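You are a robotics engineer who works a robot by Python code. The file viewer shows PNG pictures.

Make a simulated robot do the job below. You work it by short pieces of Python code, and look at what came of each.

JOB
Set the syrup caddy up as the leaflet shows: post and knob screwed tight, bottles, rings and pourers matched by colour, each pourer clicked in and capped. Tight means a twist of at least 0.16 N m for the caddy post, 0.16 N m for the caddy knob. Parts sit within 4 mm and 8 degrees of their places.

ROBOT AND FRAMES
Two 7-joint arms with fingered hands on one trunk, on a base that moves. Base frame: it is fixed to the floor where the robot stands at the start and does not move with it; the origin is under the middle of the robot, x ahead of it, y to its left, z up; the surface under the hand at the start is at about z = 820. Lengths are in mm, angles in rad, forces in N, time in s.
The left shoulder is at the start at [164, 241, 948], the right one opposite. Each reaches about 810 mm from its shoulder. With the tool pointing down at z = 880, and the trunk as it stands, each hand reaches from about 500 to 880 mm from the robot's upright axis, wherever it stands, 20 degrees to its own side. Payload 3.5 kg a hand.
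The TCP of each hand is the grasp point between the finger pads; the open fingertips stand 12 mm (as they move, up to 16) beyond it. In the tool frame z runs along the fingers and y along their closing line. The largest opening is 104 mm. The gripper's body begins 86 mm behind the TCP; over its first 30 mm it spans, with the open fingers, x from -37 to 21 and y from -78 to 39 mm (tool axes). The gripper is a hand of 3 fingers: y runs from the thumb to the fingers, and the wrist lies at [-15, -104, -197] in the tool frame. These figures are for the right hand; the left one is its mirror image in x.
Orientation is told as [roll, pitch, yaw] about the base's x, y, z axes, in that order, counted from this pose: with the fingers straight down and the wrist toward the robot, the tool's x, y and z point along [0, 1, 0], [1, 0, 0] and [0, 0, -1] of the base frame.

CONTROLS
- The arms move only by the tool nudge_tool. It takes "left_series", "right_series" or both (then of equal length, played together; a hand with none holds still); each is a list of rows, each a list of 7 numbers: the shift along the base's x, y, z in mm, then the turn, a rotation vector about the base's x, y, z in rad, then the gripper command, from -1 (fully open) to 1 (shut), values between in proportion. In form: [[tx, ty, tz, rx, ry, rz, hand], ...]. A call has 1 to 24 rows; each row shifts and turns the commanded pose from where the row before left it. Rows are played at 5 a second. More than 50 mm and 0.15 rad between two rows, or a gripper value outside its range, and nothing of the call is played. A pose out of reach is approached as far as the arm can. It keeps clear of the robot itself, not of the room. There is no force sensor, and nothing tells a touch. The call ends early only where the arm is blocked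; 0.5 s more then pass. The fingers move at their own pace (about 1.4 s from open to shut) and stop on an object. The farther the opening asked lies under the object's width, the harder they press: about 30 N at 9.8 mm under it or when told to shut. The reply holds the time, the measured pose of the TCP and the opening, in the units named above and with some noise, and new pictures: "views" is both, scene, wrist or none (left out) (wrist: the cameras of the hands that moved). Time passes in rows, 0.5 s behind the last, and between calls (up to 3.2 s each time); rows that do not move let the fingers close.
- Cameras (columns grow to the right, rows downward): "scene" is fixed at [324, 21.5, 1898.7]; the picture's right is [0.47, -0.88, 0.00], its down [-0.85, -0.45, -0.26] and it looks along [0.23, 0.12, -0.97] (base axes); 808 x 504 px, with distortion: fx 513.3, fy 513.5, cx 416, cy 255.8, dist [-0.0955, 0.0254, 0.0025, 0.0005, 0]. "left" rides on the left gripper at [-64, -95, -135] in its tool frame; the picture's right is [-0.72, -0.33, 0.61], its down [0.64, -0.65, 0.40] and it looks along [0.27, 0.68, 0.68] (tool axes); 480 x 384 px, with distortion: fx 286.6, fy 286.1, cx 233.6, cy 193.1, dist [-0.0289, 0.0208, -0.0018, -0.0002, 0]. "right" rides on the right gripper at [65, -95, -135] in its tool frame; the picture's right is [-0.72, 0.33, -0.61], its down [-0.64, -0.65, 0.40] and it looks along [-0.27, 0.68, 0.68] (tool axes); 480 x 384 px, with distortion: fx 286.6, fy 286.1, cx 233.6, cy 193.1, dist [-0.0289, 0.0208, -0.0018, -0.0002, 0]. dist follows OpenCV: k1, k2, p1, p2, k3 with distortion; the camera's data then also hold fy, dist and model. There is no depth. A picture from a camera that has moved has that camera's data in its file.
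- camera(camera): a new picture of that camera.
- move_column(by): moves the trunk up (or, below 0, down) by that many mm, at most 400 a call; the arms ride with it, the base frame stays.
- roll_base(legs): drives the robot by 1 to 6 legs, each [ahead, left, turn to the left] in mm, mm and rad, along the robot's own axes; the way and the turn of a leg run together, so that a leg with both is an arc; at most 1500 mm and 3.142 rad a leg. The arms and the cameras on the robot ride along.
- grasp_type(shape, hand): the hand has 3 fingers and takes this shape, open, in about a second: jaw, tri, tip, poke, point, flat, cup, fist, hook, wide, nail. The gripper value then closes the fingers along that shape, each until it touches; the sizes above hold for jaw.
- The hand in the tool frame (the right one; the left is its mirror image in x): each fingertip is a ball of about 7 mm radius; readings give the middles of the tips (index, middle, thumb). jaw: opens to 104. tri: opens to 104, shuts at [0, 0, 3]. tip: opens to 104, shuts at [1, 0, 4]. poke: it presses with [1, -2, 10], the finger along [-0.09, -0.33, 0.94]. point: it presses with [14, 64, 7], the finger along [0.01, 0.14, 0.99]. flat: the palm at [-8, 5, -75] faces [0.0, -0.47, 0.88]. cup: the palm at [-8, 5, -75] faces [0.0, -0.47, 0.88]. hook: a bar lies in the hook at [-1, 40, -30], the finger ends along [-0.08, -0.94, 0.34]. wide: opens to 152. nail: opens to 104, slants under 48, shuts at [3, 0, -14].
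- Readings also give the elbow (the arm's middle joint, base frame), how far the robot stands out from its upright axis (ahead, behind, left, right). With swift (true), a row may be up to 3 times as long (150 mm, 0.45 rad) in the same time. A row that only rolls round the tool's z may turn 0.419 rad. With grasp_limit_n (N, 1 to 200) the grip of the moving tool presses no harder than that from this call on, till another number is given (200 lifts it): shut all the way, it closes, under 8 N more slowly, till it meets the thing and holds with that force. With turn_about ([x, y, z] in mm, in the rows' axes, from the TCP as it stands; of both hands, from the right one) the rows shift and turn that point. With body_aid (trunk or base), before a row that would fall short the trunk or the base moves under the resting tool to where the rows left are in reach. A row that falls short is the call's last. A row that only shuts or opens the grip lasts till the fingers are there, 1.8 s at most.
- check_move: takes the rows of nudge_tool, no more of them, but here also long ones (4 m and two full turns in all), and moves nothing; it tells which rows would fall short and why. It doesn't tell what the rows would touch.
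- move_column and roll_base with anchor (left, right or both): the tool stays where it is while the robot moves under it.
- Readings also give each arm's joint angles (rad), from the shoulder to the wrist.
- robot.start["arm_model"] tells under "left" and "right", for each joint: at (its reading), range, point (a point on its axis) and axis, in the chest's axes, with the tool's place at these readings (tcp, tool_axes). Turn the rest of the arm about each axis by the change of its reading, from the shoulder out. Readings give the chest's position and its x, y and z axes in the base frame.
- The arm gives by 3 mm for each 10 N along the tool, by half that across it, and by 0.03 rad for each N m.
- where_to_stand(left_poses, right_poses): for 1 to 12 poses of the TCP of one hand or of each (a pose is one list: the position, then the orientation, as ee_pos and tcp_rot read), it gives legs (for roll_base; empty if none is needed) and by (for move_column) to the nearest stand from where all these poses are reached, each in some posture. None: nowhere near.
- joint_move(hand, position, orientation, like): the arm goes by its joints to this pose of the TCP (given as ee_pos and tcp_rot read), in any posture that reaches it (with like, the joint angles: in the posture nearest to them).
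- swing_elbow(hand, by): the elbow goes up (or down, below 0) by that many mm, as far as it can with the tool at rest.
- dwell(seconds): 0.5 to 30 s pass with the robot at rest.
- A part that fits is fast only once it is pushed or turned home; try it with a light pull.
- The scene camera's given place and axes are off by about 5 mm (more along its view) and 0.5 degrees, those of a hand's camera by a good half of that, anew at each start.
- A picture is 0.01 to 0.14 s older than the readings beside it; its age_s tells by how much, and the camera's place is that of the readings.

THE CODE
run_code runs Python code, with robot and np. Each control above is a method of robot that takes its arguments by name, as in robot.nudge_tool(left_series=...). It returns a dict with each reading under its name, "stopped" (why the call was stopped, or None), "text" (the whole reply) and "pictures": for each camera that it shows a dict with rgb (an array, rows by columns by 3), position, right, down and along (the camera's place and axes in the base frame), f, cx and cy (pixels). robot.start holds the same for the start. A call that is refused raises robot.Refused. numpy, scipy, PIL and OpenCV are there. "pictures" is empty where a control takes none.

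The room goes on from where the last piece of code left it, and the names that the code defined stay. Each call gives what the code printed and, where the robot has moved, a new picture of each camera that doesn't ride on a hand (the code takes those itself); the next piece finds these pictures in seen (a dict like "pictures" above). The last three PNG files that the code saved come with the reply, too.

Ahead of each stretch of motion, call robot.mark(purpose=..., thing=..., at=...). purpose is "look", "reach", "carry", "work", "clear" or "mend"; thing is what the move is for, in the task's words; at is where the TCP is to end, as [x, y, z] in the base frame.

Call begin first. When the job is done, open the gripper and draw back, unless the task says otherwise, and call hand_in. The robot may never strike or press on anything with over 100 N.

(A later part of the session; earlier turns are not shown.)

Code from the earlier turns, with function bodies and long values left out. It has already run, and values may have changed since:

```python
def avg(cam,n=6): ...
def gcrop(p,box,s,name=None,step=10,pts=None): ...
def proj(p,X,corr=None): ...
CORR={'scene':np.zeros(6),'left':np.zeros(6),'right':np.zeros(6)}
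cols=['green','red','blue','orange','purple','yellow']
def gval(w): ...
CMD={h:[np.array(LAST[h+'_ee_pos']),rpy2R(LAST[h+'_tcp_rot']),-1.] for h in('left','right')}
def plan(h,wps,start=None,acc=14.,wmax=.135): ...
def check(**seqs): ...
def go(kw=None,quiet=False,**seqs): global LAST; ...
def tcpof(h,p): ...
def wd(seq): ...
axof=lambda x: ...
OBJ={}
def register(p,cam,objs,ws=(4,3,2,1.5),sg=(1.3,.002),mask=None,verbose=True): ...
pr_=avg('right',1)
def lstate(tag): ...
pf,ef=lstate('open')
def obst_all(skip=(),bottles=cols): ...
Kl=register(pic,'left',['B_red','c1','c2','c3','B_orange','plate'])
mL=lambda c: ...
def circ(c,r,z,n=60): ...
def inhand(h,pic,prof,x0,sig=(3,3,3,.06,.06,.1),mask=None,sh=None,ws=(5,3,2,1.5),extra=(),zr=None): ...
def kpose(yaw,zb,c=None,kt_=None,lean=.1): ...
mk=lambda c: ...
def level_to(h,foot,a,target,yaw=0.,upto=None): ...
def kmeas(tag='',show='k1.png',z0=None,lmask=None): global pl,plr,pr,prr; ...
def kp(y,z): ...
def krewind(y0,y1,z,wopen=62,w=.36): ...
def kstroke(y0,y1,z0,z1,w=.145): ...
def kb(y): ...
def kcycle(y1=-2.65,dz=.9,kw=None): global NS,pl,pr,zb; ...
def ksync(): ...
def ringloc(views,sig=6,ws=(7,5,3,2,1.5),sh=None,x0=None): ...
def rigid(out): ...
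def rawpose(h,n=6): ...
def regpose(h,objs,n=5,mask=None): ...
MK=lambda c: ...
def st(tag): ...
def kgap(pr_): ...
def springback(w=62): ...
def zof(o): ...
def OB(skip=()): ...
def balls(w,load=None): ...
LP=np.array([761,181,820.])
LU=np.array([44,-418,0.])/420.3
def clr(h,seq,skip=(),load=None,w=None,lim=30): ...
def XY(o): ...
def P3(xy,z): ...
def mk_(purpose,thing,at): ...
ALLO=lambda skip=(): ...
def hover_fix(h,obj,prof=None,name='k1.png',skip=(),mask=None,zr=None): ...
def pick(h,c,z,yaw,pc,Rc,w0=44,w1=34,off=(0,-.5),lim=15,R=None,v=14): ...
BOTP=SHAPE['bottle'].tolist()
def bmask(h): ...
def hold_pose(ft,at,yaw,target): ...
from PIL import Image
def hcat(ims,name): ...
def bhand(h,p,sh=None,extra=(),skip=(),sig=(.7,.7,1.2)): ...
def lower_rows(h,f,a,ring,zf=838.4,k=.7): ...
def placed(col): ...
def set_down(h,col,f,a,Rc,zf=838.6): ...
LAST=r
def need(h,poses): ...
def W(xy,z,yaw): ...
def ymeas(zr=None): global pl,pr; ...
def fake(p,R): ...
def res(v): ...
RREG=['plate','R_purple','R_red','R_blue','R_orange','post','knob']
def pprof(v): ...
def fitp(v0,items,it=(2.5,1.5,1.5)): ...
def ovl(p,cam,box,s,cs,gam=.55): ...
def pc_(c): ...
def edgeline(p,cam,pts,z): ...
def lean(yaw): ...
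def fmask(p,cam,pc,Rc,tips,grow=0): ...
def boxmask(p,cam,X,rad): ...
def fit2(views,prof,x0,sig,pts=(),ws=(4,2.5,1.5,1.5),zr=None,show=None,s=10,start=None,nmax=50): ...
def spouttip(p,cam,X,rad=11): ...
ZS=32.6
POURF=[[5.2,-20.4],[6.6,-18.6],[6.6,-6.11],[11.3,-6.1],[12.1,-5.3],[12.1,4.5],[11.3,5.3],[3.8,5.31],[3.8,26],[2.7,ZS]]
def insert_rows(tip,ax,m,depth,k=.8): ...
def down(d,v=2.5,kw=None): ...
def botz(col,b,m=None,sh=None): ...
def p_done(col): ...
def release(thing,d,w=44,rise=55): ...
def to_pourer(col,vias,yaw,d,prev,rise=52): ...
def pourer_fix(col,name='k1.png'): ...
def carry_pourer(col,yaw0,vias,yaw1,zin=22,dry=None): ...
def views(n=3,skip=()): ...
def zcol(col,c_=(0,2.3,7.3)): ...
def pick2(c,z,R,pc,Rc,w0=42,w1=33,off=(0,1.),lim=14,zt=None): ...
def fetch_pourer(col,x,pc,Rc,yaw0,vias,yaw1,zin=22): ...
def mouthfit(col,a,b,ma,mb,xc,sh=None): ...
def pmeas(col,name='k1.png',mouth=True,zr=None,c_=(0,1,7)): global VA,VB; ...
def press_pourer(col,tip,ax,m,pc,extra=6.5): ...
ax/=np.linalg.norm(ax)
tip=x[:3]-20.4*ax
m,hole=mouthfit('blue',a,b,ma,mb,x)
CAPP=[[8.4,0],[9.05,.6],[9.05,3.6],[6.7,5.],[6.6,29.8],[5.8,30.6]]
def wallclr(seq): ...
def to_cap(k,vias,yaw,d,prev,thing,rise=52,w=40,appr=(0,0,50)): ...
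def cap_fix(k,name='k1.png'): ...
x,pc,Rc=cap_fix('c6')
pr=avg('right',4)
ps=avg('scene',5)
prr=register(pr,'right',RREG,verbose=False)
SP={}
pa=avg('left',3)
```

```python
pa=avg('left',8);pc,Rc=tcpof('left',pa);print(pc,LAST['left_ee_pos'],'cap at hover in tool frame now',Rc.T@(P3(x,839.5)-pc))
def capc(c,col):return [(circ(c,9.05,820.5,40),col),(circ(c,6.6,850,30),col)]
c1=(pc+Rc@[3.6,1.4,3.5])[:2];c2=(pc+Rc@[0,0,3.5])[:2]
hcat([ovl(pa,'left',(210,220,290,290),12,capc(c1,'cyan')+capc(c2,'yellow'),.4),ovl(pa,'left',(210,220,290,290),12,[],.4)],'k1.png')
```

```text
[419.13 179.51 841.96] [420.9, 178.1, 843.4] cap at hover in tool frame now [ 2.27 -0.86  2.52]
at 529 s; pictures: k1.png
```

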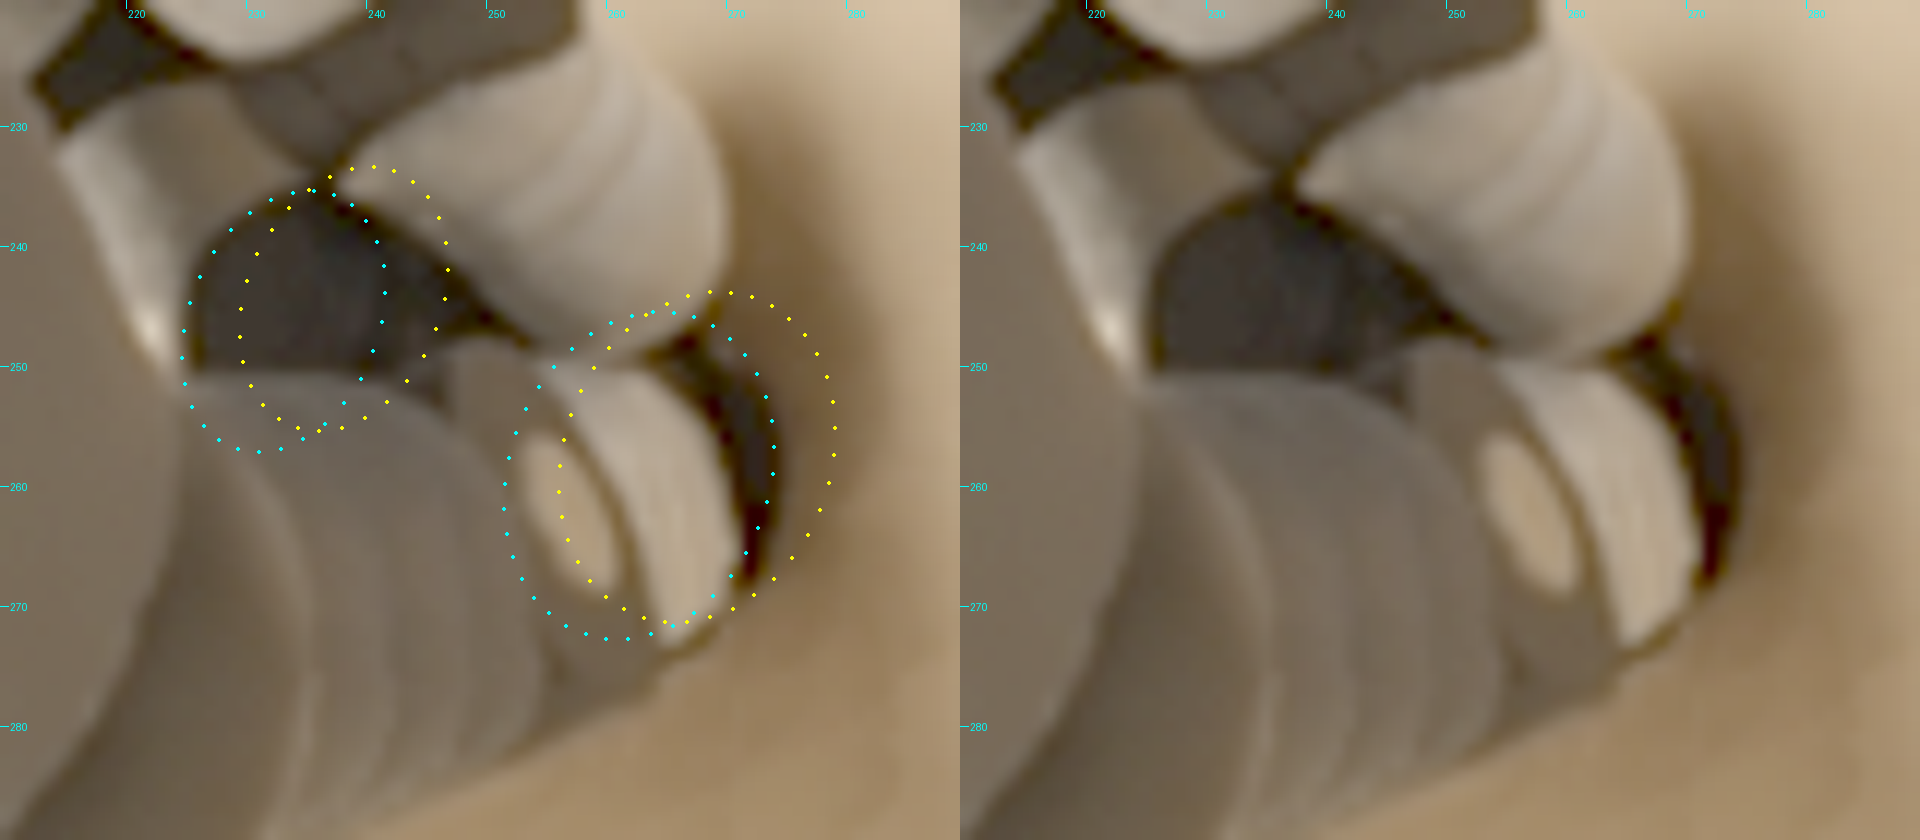

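```python
def tricentre(T):
    T=np.array(T,float)[:,:2];A=2*(T[1:]-T[0]);b=(T[1:]**2).sum(1)-(T[0]**2).sum();c=np.linalg.solve(A,b);return c,np.linalg.norm(T[0]-c)
p0,R0_=CMD['left'][:2];p1=p0+R0_@[3.4,1.2,0];mk_('mend','cap',p1)
r=go(left=[(p0,R0_,gval(25)),(p1,R0_,gval(25)),(p1,R0_,gval(22)),(p1,R0_,1.),(p1,R0_,1.)]);print(r['left_fingertips'],tricentre(r['left_fingertips']))
pa=avg('left',5);pc,Rc=tcpof('left',pa);c1=(pc+Rc@np.r_[tricentre(r['left_fingertips'])[0],3.5])[:2]
hcat([ovl(pa,'left',(210,220,290,290),11,capc(c1,'cyan'),.45)],'k1.png')
```

```text
t=532.1 left pos [422.5, 174.4, 842.9] rot [0.043, -0.044, -2.296] err [-1.  -1.3  1.4] mrad [-5.  0.  4.] w 6.7 q [1.302, 1.143, -1.937, 2.304, 1.618, -0.768, -1.227] elb [458.5, 501.5, 1155.3]
[[-8.9, 7.0, 2.6], [8.6, 12.2, 4.2], [-0.8, -8.8, 2.1]] (array([1.94, 2.58]), np.float64(11.703377700626985))
at 532 s; pictures: scene, k1.png
```

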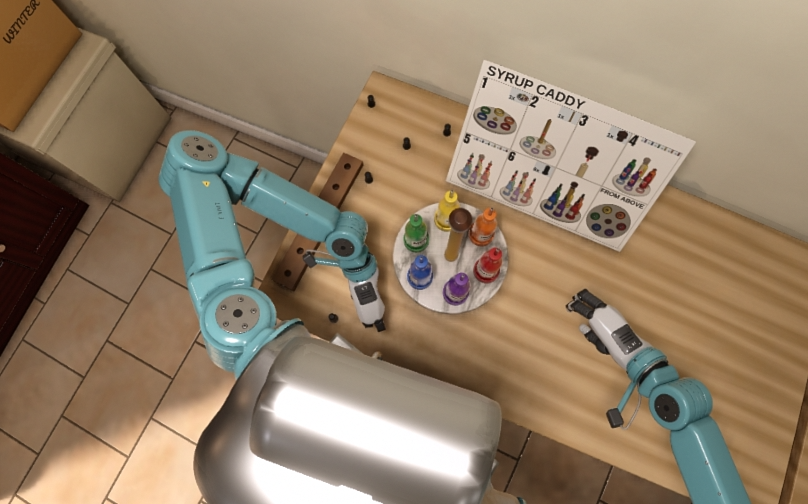

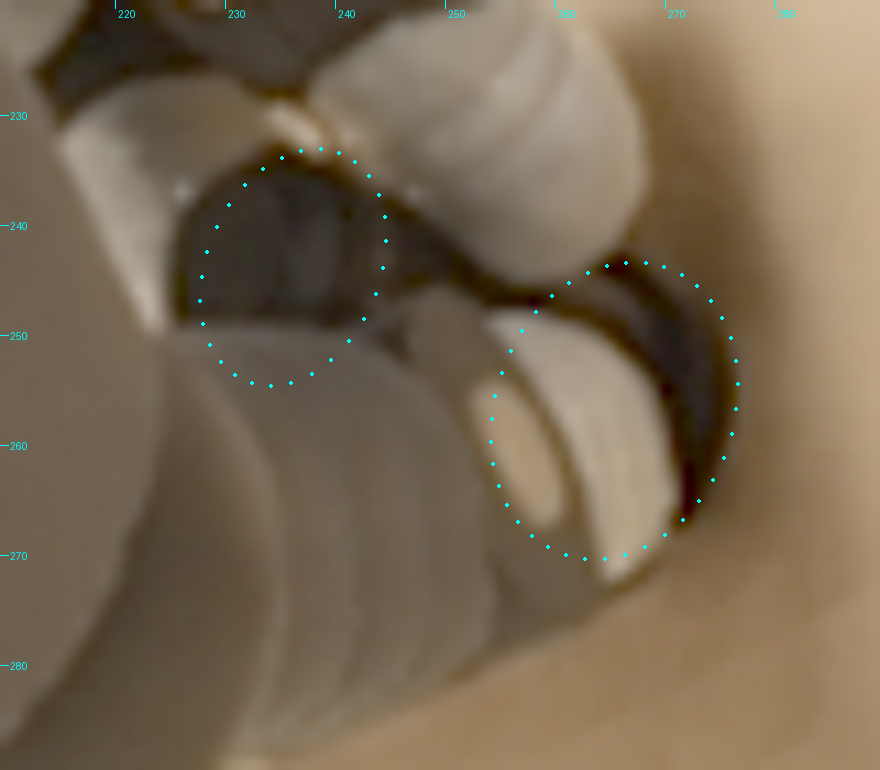

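```python
for col in cols:OBJ['B_'+col][2]=SP[col][:2].copy();OBJ['P_'+col][2]=SP[col][:2].copy()
def carry_cap(k,col,vias,yaw1,zin=(0,0,18),dry=None,cc=(1,2)):
    cb=XY('B_'+col);R1=lean(yaw1);ph=P3(cb,1013.5)-R1@[cc[0]-.75,cc[1]-.75,22.3];st0=dry or CMD['left'];p0=st0[0]
    seq=plan('left',[(p0+[0,0,40],st0[1],1,20,20)]+vias+[(ph+zin,R1,1,36,14),(ph,R1,1,15)],acc=10,start=list(st0))
    cl_=clr('left',seq,skip=(k,),load='small',w=12,lim=30);n,t=check(left=[tuple(st0)]+seq+[(ph+[0,0,-42],R1,1)]);print(len(seq),cl_,min(wd(seq)),'wall',wallclr(seq),t)
    assert t.startswith('every') and min([v[0] for k_,v in cl_.items() if col not in k_]+[99])>11
    if dry:return
    mk_('carry','cap',P3(cb,997))
    r=go(left=seq);print(r['left_fingertips'],tricentre(r['left_fingertips']))
    return cmeas(col)
def capmask(a,pc,Rc):
    m=fmask(a,'left',pc,Rc,LAST['left_fingertips'],-1.)
    return lambda c:m(c)|((c[:,0]<236)&(c[:,0]>223)&(c[:,1]<247))
def cmeas(col,name='k1.png'):
    global VA,VB
    a,b,pc,Rc,ma,mb=views(4);VA,VB=a,b;sh=[];x=None;cc=tricentre(LAST['left_fingertips'])[0]
    CM=[[r_,z-19] for r_,z in CAPP];c0=pc+Rc@[cc[0],cc[1],3.3]
    for ws in ((4,3),(2,1.5)):x,n,e=fit2([(a,'left',capmask(a,pc,Rc)),(b,'right',mb)],CM,c0,(1.2,1.2,1.5,.06,.06,.1),ws=ws,start=x,show=sh if ws[0]==2 else None)
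    ax=axof(x);ax=ax/np.linalg.norm(ax);f=x[:3]-19*ax
    print('cap foot',f,'tilt',x[3:5]*1000,n,round(e,2),'| tool',Rc.T@(x[:3]-pc),Rc.T@ax,'tcp-cmd',pc-CMD['left'][0])
    ca=boxmask(a,'left',f,10.5);cb_=boxmask(b,'right',f+2*ax,10);y=None
    for ws in ((4,3),(2,1.5)):y,n,e=fit2([(a,'left',lambda c:ma(c)&ca(c)),(b,'right',lambda c:mb(c)&cb_(c))],POURF[3:],SP[col],(2,2,.7,.004,.004,.1),ws=ws,start=y,show=sh if ws[0]==2 else None,zr=(-4,40))
    s=y[:3]+ZS*axof(y);print('spout tip',s,y[:3]-SP[col],n,round(e,2),'cap-spout',f-s)
    hcat(sh,name);return f,ax,s,pc,Rc
f,ax,s,pc,Rc=carry_cap('c6','blue',[([470,160,1000],lean(-2.3),1,40,40)],-2.25,zin=(-10,4,20),cc=(2,2.5))
```

```text
11 {'P_blue_s': (0, 10, 17), 'P_blue': (24, 10, 17)} 263 wall 279 every row is in reach
t=534.6 left pos [538.5, 125.3, 1037.4] rot [0.04, -0.041, -2.253] err [-0.4 -1.8  1.8] mrad [-1.  1. -3.] w 6.8 q [1.737, 0.988, -1.602, 2.105, 2.182, -1.173, -1.103] elb [505.1, 468.5, 1231.4]
[[-8.0, 7.1, 2.6], [8.3, 12.2, 4.3], [-1.6, -9.7, 3.1]] (array([2.68, 1.55]), np.float64(12.039067988807714))
cap foot [ 538.66  123.52 1014.28] tilt [  40.45 -116.43] [37, 35] 0.27 | tool [3.95 1.7  3.61] [ 0.14  0.11 -0.98] tcp-cmd [-1.5  -1.77  0.86]
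spout tip [ 538.19  122.04 1002.52] [-0.93 -1.55  0.23] [46, 61] 0.31 cap-spout [ 0.48  1.47 11.75]
at 535 s; pictures: scene, k1.png
```

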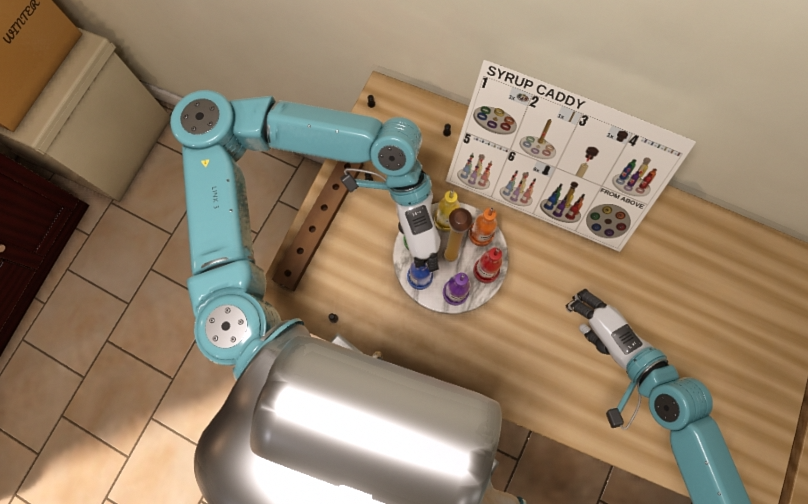

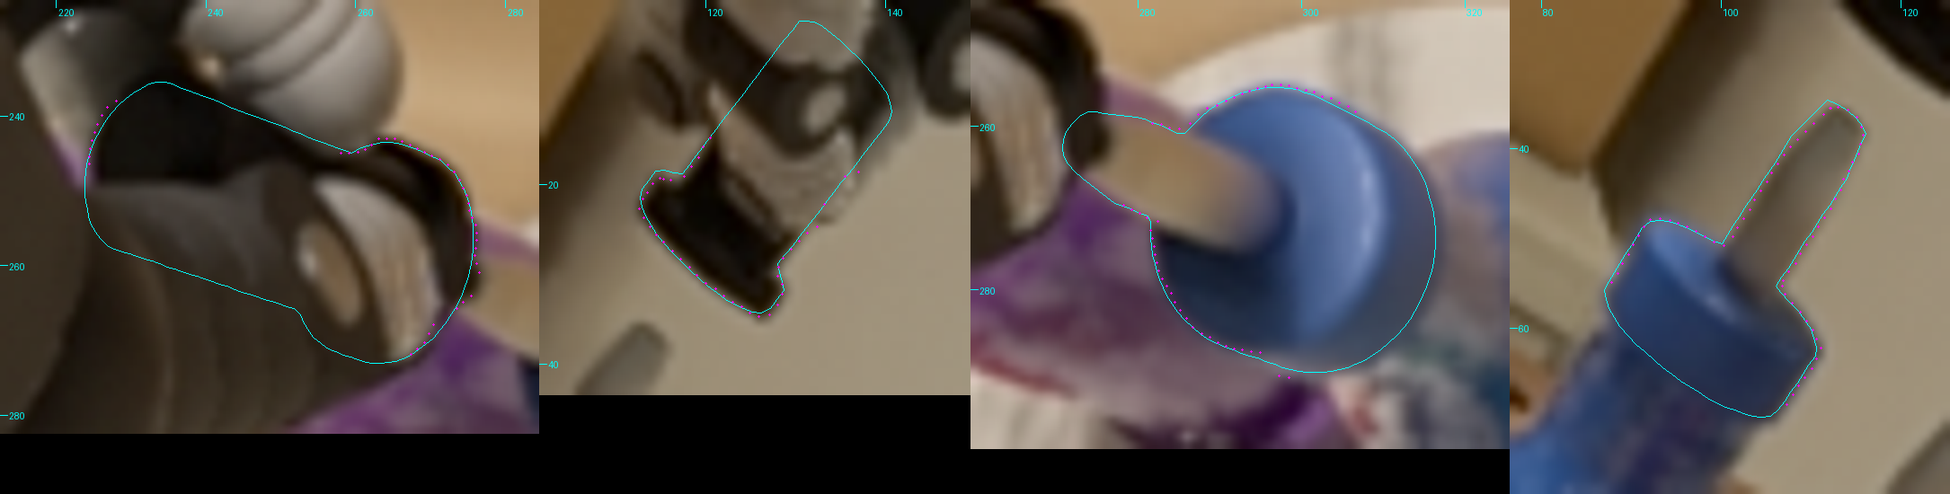

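```python
def cap_rows(f,ax,s,depth,k=.75):
    p1,R1=level_to('left',f,ax*k+np.array([0,0,1-k]),s+[0,0,3.5])
    return plan('left',[(p1,R1,1,6,0),(p1+[0,0,-9],R1,1,3.5,0),(p1+[0,0,-3.5-depth],R1,1,6)],acc=5)
def zcap(col,show=None):
    a,b,pc,Rc,ma,mb=views();cc=tricentre(LAST['left_fingertips'])[0];CM=[[r_,z-19] for r_,z in CAPP];c0=pc+Rc@[cc[0],cc[1],3.];x=None
    for ws in ((4,3),(2,1.5)):x,n,e=fit2([(a,'left',capmask(a,pc,Rc)),(b,'right',mb)],CM,c0,(1.2,1.2,2,.03,.03,.1),ws=ws,start=x,zr=(-18,15),show=show if ws[0]==2 else None)
    y,n1,_=fit2([(b,'right',lambda c:mb(c))],POURF[3:7],[*x[:2],970.5],(1,1,3,.012,.012,.02),ws=(3,2,1.5),zr=(-6.2,4.6))
    z,n2,_=fit2([(b,'right',mb)],BOTP,[*x[:2],841],(.7,.7,3,.012,.012,.02),ws=(3,2,1.5),zr=(62,112))
    u=proj(b,np.array([x[:3]]),CORR['right'])[0].astype(int)
    print('  cap foot %.2f collar top %.2f bottle %.2f'%(x[2]-19,y[2]+5.3,z[2]),n,n1,n2,'give %.1f'%(pc[2]-CMD['left'][0][2]),'tool',Rc.T@(x[:3]-pc),'tilt',x[3:5]*1000,LAST['left_fingertips'])
    return x[2]-19,z[2],pc[2]-CMD['left'][0][2],b,u,a
mk_('work','cap',P3(s,997))
r=go(left=cap_rows(f,ax,s,27.4))
c0,b0,g,B0,u,A0=zcap('blue')
box=(max(0,u[0]-42),max(0,u[1]-20),u[0]+22,u[1]+54)
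hcat([gcrop(B0,box,12,step=10),gcrop(A0,(215,215,335,320),8,step=20)],'k2.png')
```

```text
t=537.6 left pos [536.7, 126.5, 998.3] rot [0.122, -0.087, -2.255] err [-1.1 -1.   2.2] mrad [-1. -4.  0.] w 4.8 q [1.634, 1.054, -1.642, 2.142, 2.119, -1.042, -1.236] elb [491.6, 482.5, 1210.9]
  cap foot 976.24 collar top 974.38 bottle 841.64 [24, 17] [25] [55] give 2.0 tool [3.82 2.77 3.56] tilt [-62.27 -15.86] [[-9.0, 7.1, 3.9], [8.3, 12.2, 4.3], [0.0, -10.1, 2.6]]
at 538 s; pictures: scene, k2.png
```

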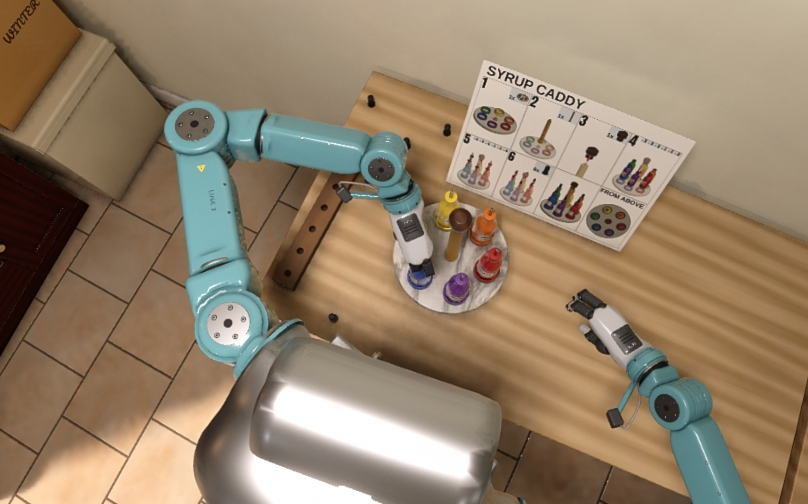

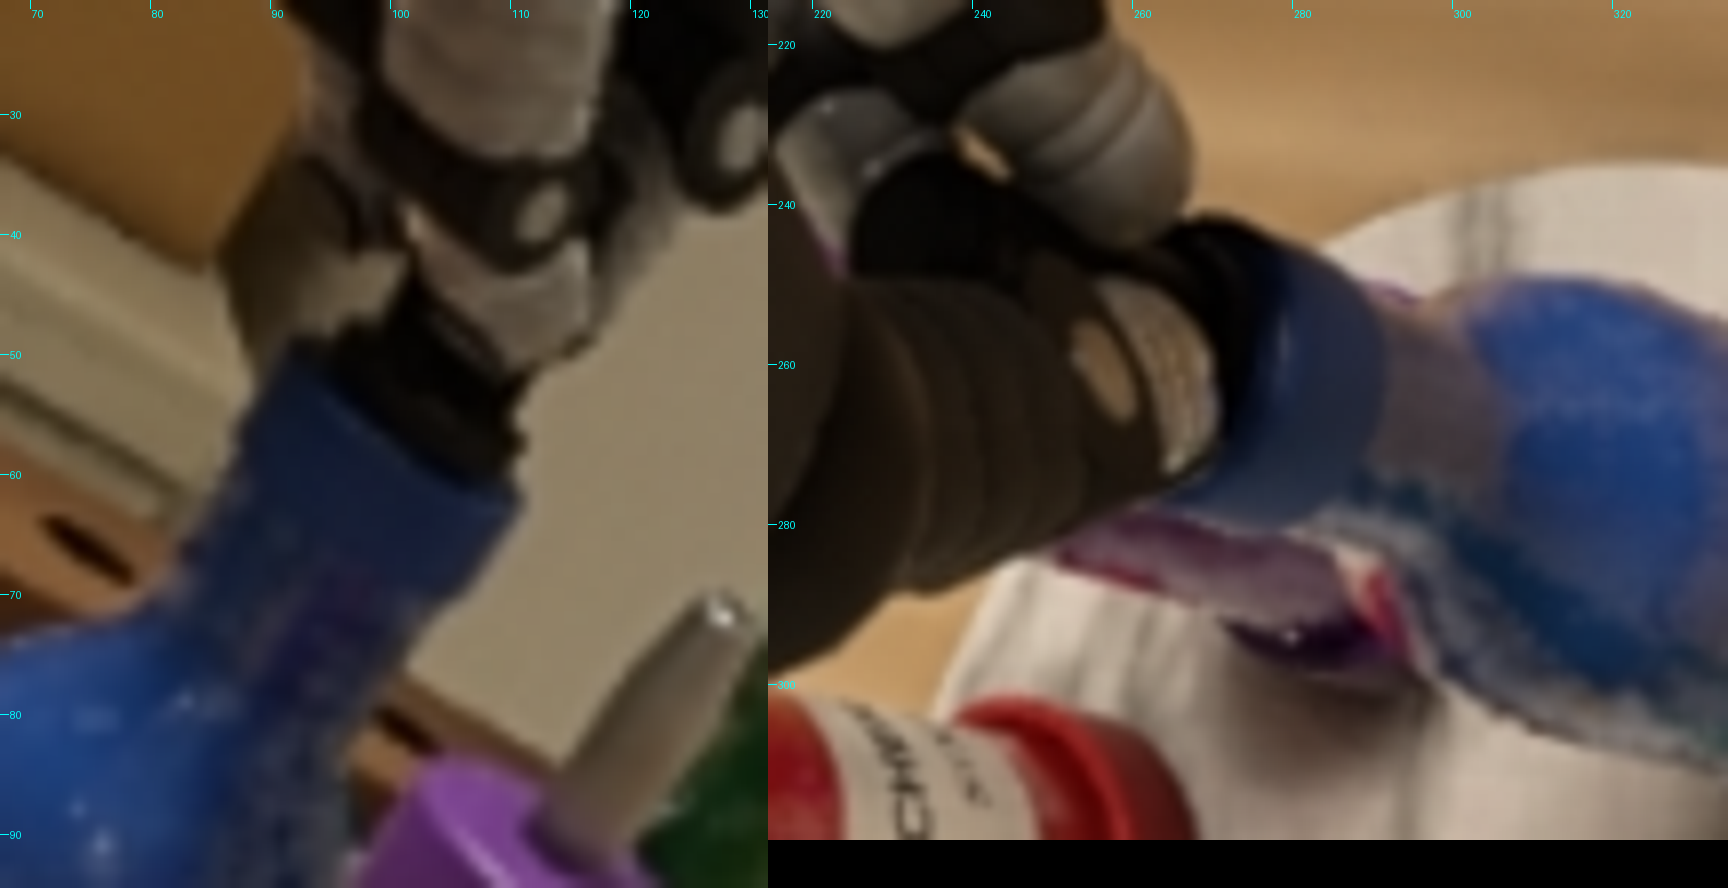

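```python
r=down(4.5,kw=dict(grasp_limit_n=12))
c0,b0,g,B0,u,A0=zcap('blue')
r=down(-(np.clip(g-.9,1.5,7)+4.2),3.5)
c1,b1,g1,B1,_,A1=zcap('blue')
hcat([gcrop(B0,box,8,step=10),gcrop(B1,box,8,step=10),gcrop(A0,(235,215,335,320),4.5,step=20),gcrop(A1,(235,215,335,320),4.5,step=20)],'k2.png')
```

```text
t=538.4 left pos [538.4, 127.7, 996.1] rot [0.124, -0.087, -2.255] err [0.6 0.2 4.5] mrad [-2. -5.  1.] w 5.1 q [1.628, 1.052, -1.642, 2.138, 2.114, -1.038, -1.239] elb [493.6, 482.6, 1211.1]
  cap foot 976.15 collar top 974.88 bottle 841.39 [12, 12] [27] [55] give 4.4 tool [4.92 3.63 1.77] tilt [-51.76   3.84] [[-7.6, 5.9, 4.6], [8.2, 12.3, 3.9], [-0.4, -9.0, 1.9]]
t=539.3 left pos [537.8, 127.6, 1001.1] rot [0.122, -0.087, -2.255] err [0.  0.1 1.8] mrad [-1. -4.  0.] w 5.2 q [1.635, 1.054, -1.634, 2.142, 2.122, -1.049, -1.23] elb [492.8, 480.0, 1213.0]
  cap foot 979.64 collar top 974.56 bottle 841.25 [14, 20] [22] [57] give 1.8 tool [4.79 3.53 3.4 ] tilt [-35.03   7.31] [[-7.6, 5.9, 4.6], [8.2, 12.3, 3.9], [-0.4, -9.0, 1.9]]
at 539 s; pictures: scene, k2.png
```

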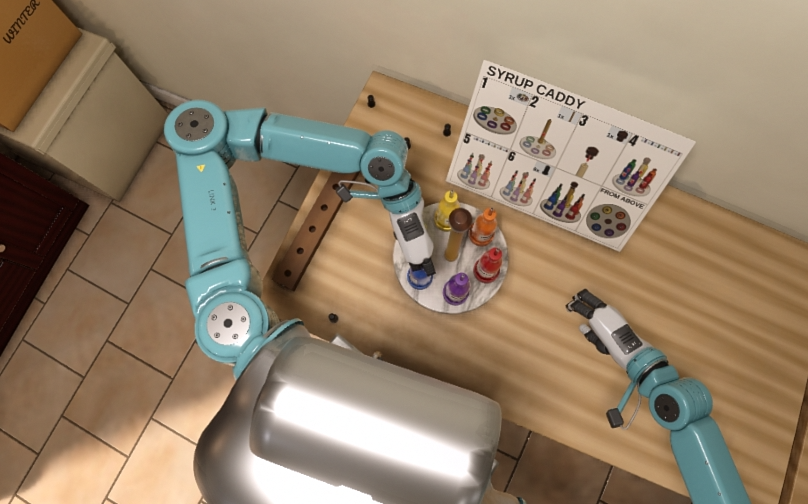

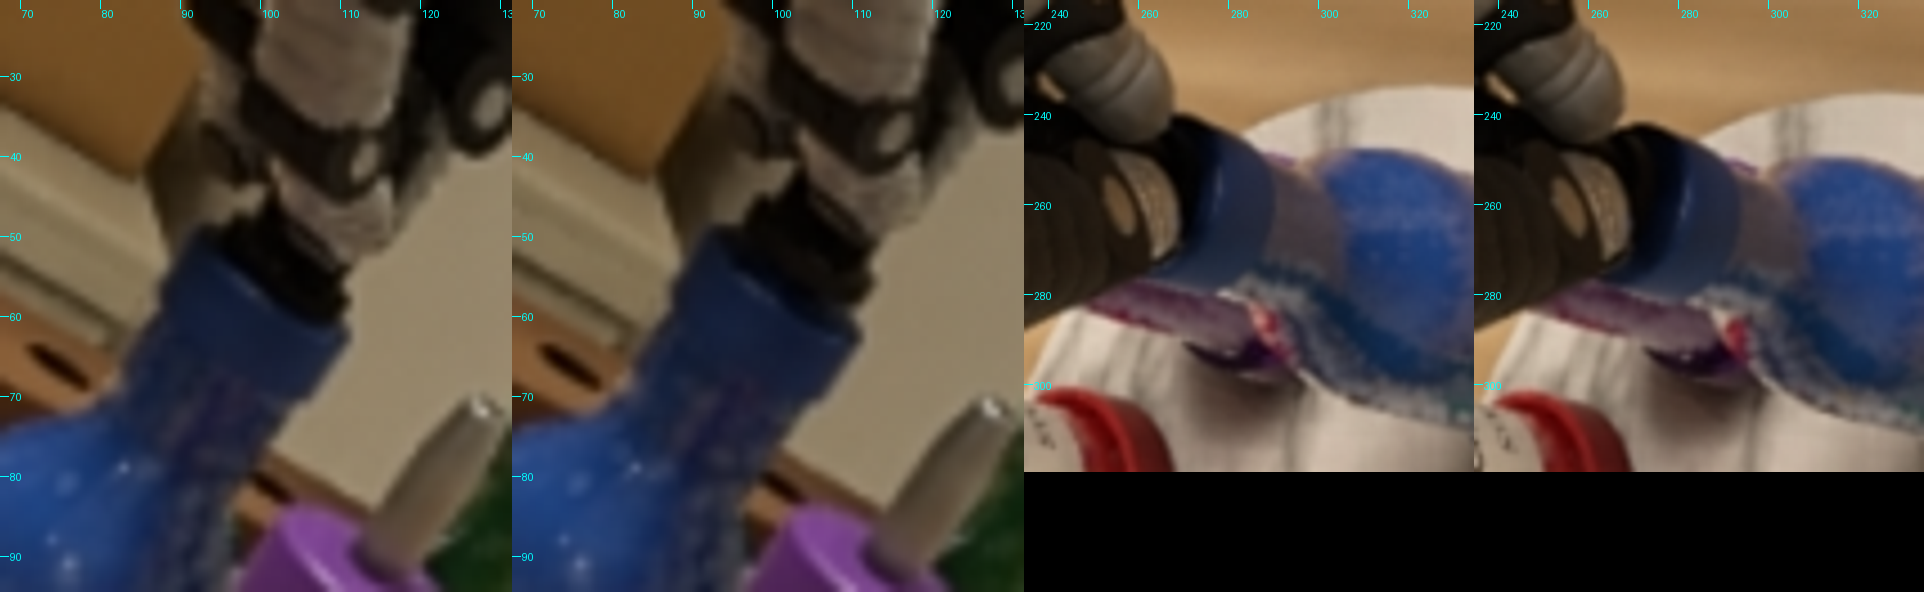

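```python
Bp=B0
p0,R0_=CMD['left'][:2]
seq=plan('left',[(p0+[0,0,9],R0_,1,6)],acc=6)
seq+=plan('left',[(p0+[0,0,-4],R0_,1,6)],acc=6,start=[p0+[0,0,9],R0_,1])
r=go(left=seq,quiet=True)
r=down(10.5,3,kw=dict(grasp_limit_n=22))
c0,b0,g,B0,u,A0=zcap('blue')
def gm(p,box,s):
    q=dict(p);q['rgb']=np.clip((np.asarray(p['rgb'],float)/255)**.5*255,0,255).astype(np.uint8);return gcrop(q,box,s,step=10)
bx=(82,34,122,76)
hcat([gm(Bp,bx,16),gm(B0,bx,16),gm(A0,(215,215,305,300),7.5)],'k2.png')
```

```text
t=542.2 left pos [535.4, 126.2, 992.5] rot [0.126, -0.091, -2.255] err [-2.4 -1.3  7.7] mrad [-6. -4.  1.] w 3.7 q [1.604, 1.052, -1.632, 2.142, 2.1, -1.035, -1.237] elb [491.4, 476.5, 1206.9]
  cap foot 972.18 collar top 978.11 bottle 844.51 [9, 4] [6] [25] give 7.0 tool [0.43 5.34 1.15] tilt [ -7.59 -13.58] [[-5.9, -2.6, -0.3], [8.5, 10.9, 2.9], [-1.5, -4.6, 1.2]]
at 542 s; pictures: scene, k2.png
```

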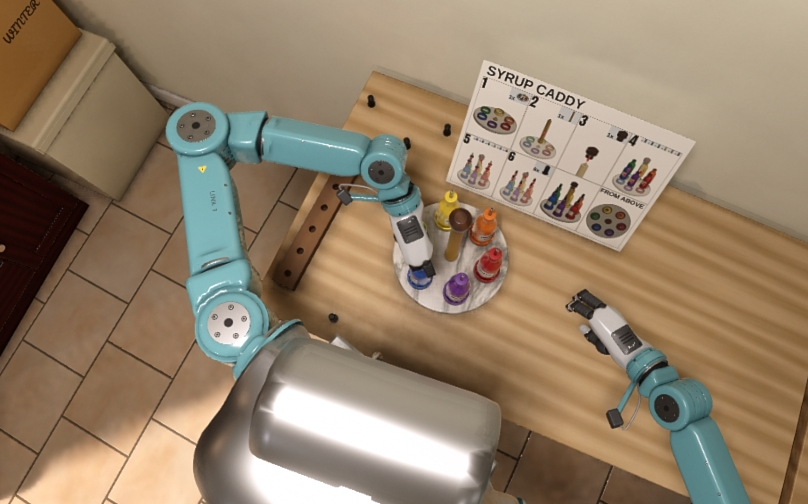

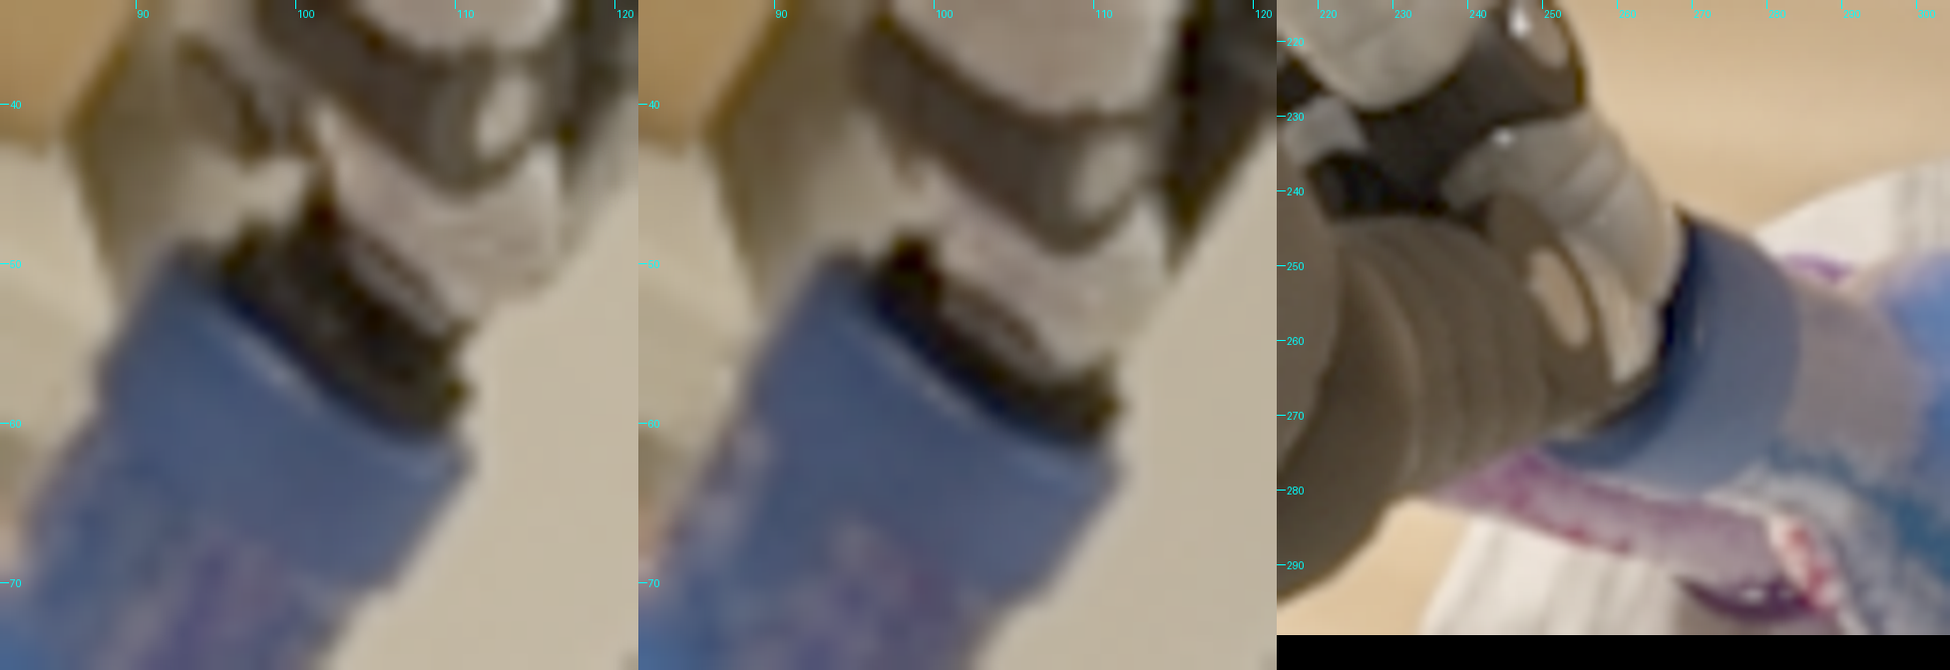

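```python
p0,R0_=CMD['left'][:2];p1=p0+[0,0,10.5]
r=go(left=[(p0+[0,0,4],R0_,gval(16)),(p0+[0,0,8],R0_,gval(28)),(p1,R0_,gval(30))],kw=dict(grasp_limit_n=9))
CAPON=[[11.3,-11.4],[12.1,-10.6],[12.1,-.8],[11.3,-.01]]+CAPP
def capon(col,name='k1.png'):
    a,b,pc,Rc,ma,mb=views(4);sh=[];x=None
    for ws in ((5,3),(2,1.5)):x,n,e=fit2([(a,'left',ma),(b,'right',mb)],CAPON,SP[col]+[0,0,5.3],(2,2,.7,.01,.01,.1),ws=ws,start=x,show=sh if ws[0]==2 else None,zr=(-9,40))
    c=x[:3]+19*axof(x);print(x[:3],x[3:5]*1000,n,round(e,2),'tool',Rc.T@(c-pc));hcat(sh+[gm(a,(205,205,305,300),6)],name);return Rc.T@(c-pc)
ct=capon('blue')
```

```text
t=543.5 left pos [536.5, 125.5, 996.6] rot [0.122, -0.088, -2.256] err [-1.3 -2.   1.3] mrad [-2. -3. -1.] w 30.7 q [1.613, 1.052, -1.623, 2.14, 2.107, -1.047, -1.229] elb [495.1, 481.2, 1210.2]
[537.28 120.06 975.04] [-12.82  -3.07] [36, 17] 0.24 tool [4.22 2.43 3.3 ]
at 543 s; pictures: scene, k1.png
```

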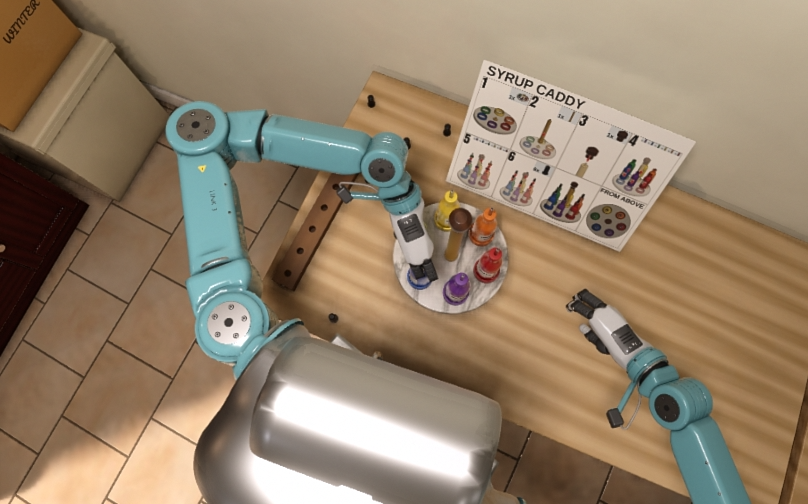

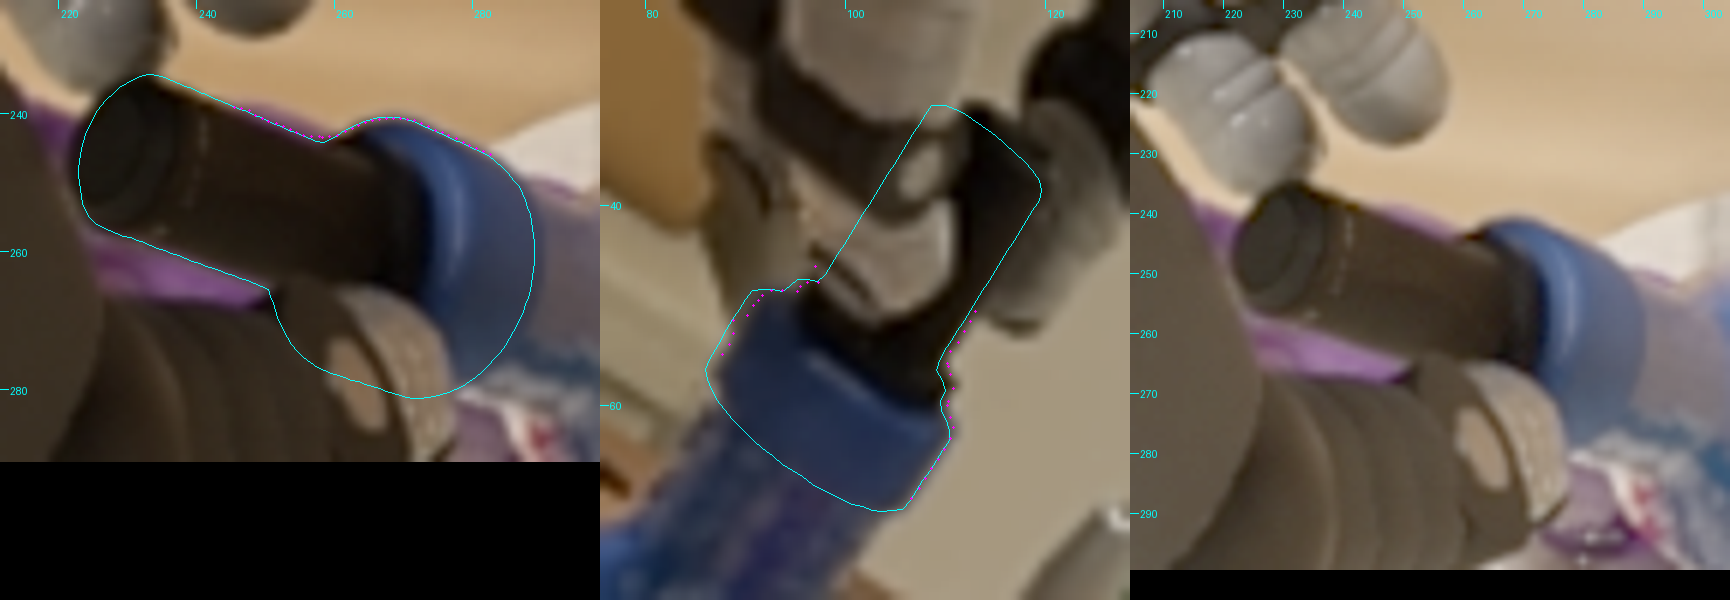

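```python
p0,R0_=CMD['left'][:2];p1=p0+R0_@[3.9,.9,0];p1[2]=p0[2]
r=go(left=[(p1,R0_,gval(22)),(p1,R0_,1.),(p1,R0_,1.)]);print(r['left_fingertips'],tricentre(r['left_fingertips']))
c0,b0,g,B0,u,A0=zcap('blue')
r=down(-4.5,2.3)
c1,b1,g1,B1,_,A1=zcap('blue')
hcat([gm(B0,box,8),gm(B1,box,8),gm(A0,(235,215,335,320),4.5),gm(A1,(235,215,335,320),4.5)],'k2.png')
```

```text
t=545.3 left pos [540.6, 122.9, 997.6] rot [0.122, -0.088, -2.256] err [ 0.4 -1.4  2.3] mrad [-2. -3. -1.] w 4.9 q [1.613, 1.04, -1.62, 2.129, 2.108, -1.049, -1.229] elb [495.3, 477.9, 1205.9]
[[-8.6, 10.0, 3.8], [7.7, 11.1, 3.8], [1.1, -9.7, 3.2]] (array([0.12, 2.06]), np.float64(11.797592204308106))
  cap foot 977.07 collar top 975.25 bottle 841.81 [29, 10] [27] [59] give 1.7 tool [1.06 4.24 1.41] tilt [-57.31  34.7 ] [[-8.6, 10.0, 3.8], [7.7, 11.1, 3.8], [1.1, -9.7, 3.2]]
t=546.0 left pos [539.5, 123.5, 1001.0] rot [0.122, -0.088, -2.256] err [-0.7 -0.8  1.2] mrad [-2. -3. -1.] w 4.9 q [1.62, 1.042, -1.613, 2.131, 2.115, -1.058, -1.222] elb [499.7, 479.3, 1210.2]
  cap foot 980.87 collar top 974.93 bottle 841.75 [39, 3] [26] [61] give 1.1 tool [0.97 4.12 1.5 ] tilt [-63.52  37.21] [[-10.9, 9.6, 4.2], [7.7, 11.1, 3.8], [1.1, -9.7, 3.2]]
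at 546 s; pictures: scene, k2.png
```

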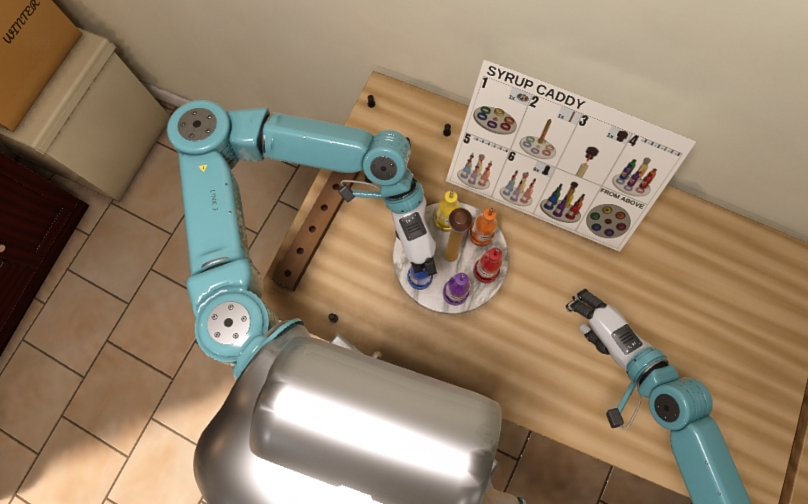

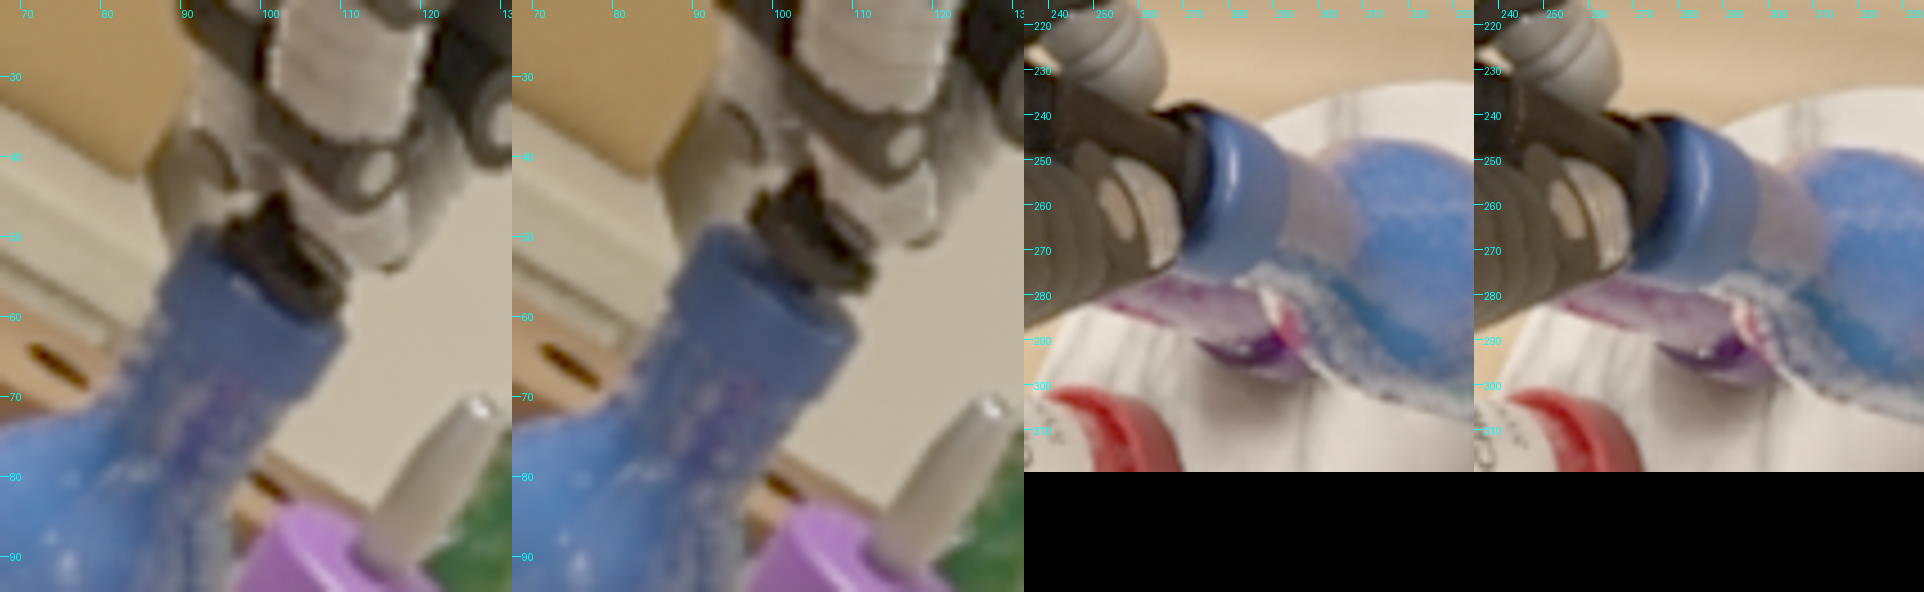

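```python
def rect(p,cam,u0,u1,v0,v1,s=4):
    ex=LU;ev=np.array([910,191,1085.])-LP;ev=ev-ex*(ev@ex);ev/=np.linalg.norm(ev)
    U,V=np.meshgrid(np.arange(u0,u1,1/s),np.arange(v1,v0,-1/s));X=LP+U.reshape(-1,1)*ex+V.reshape(-1,1)*ev
    uv=proj(p,X,CORR[cam]).astype(np.float32).reshape(*U.shape,2)
    import cv2
    return Image.fromarray(cv2.remap(np.asarray(p['rgb'],np.uint8),uv[...,0],uv[...,1],cv2.INTER_CUBIC))
hcat([rect(pr_,'right',0,330,0,150,5.5)],'k1.png')
hcat([rect(Kl,'left',0,10,0,10,1),rect(pf,'left',0,330,0,290,4)],'k2.png')
```

```text
at 546 s; pictures: k1.png, k2.png
```

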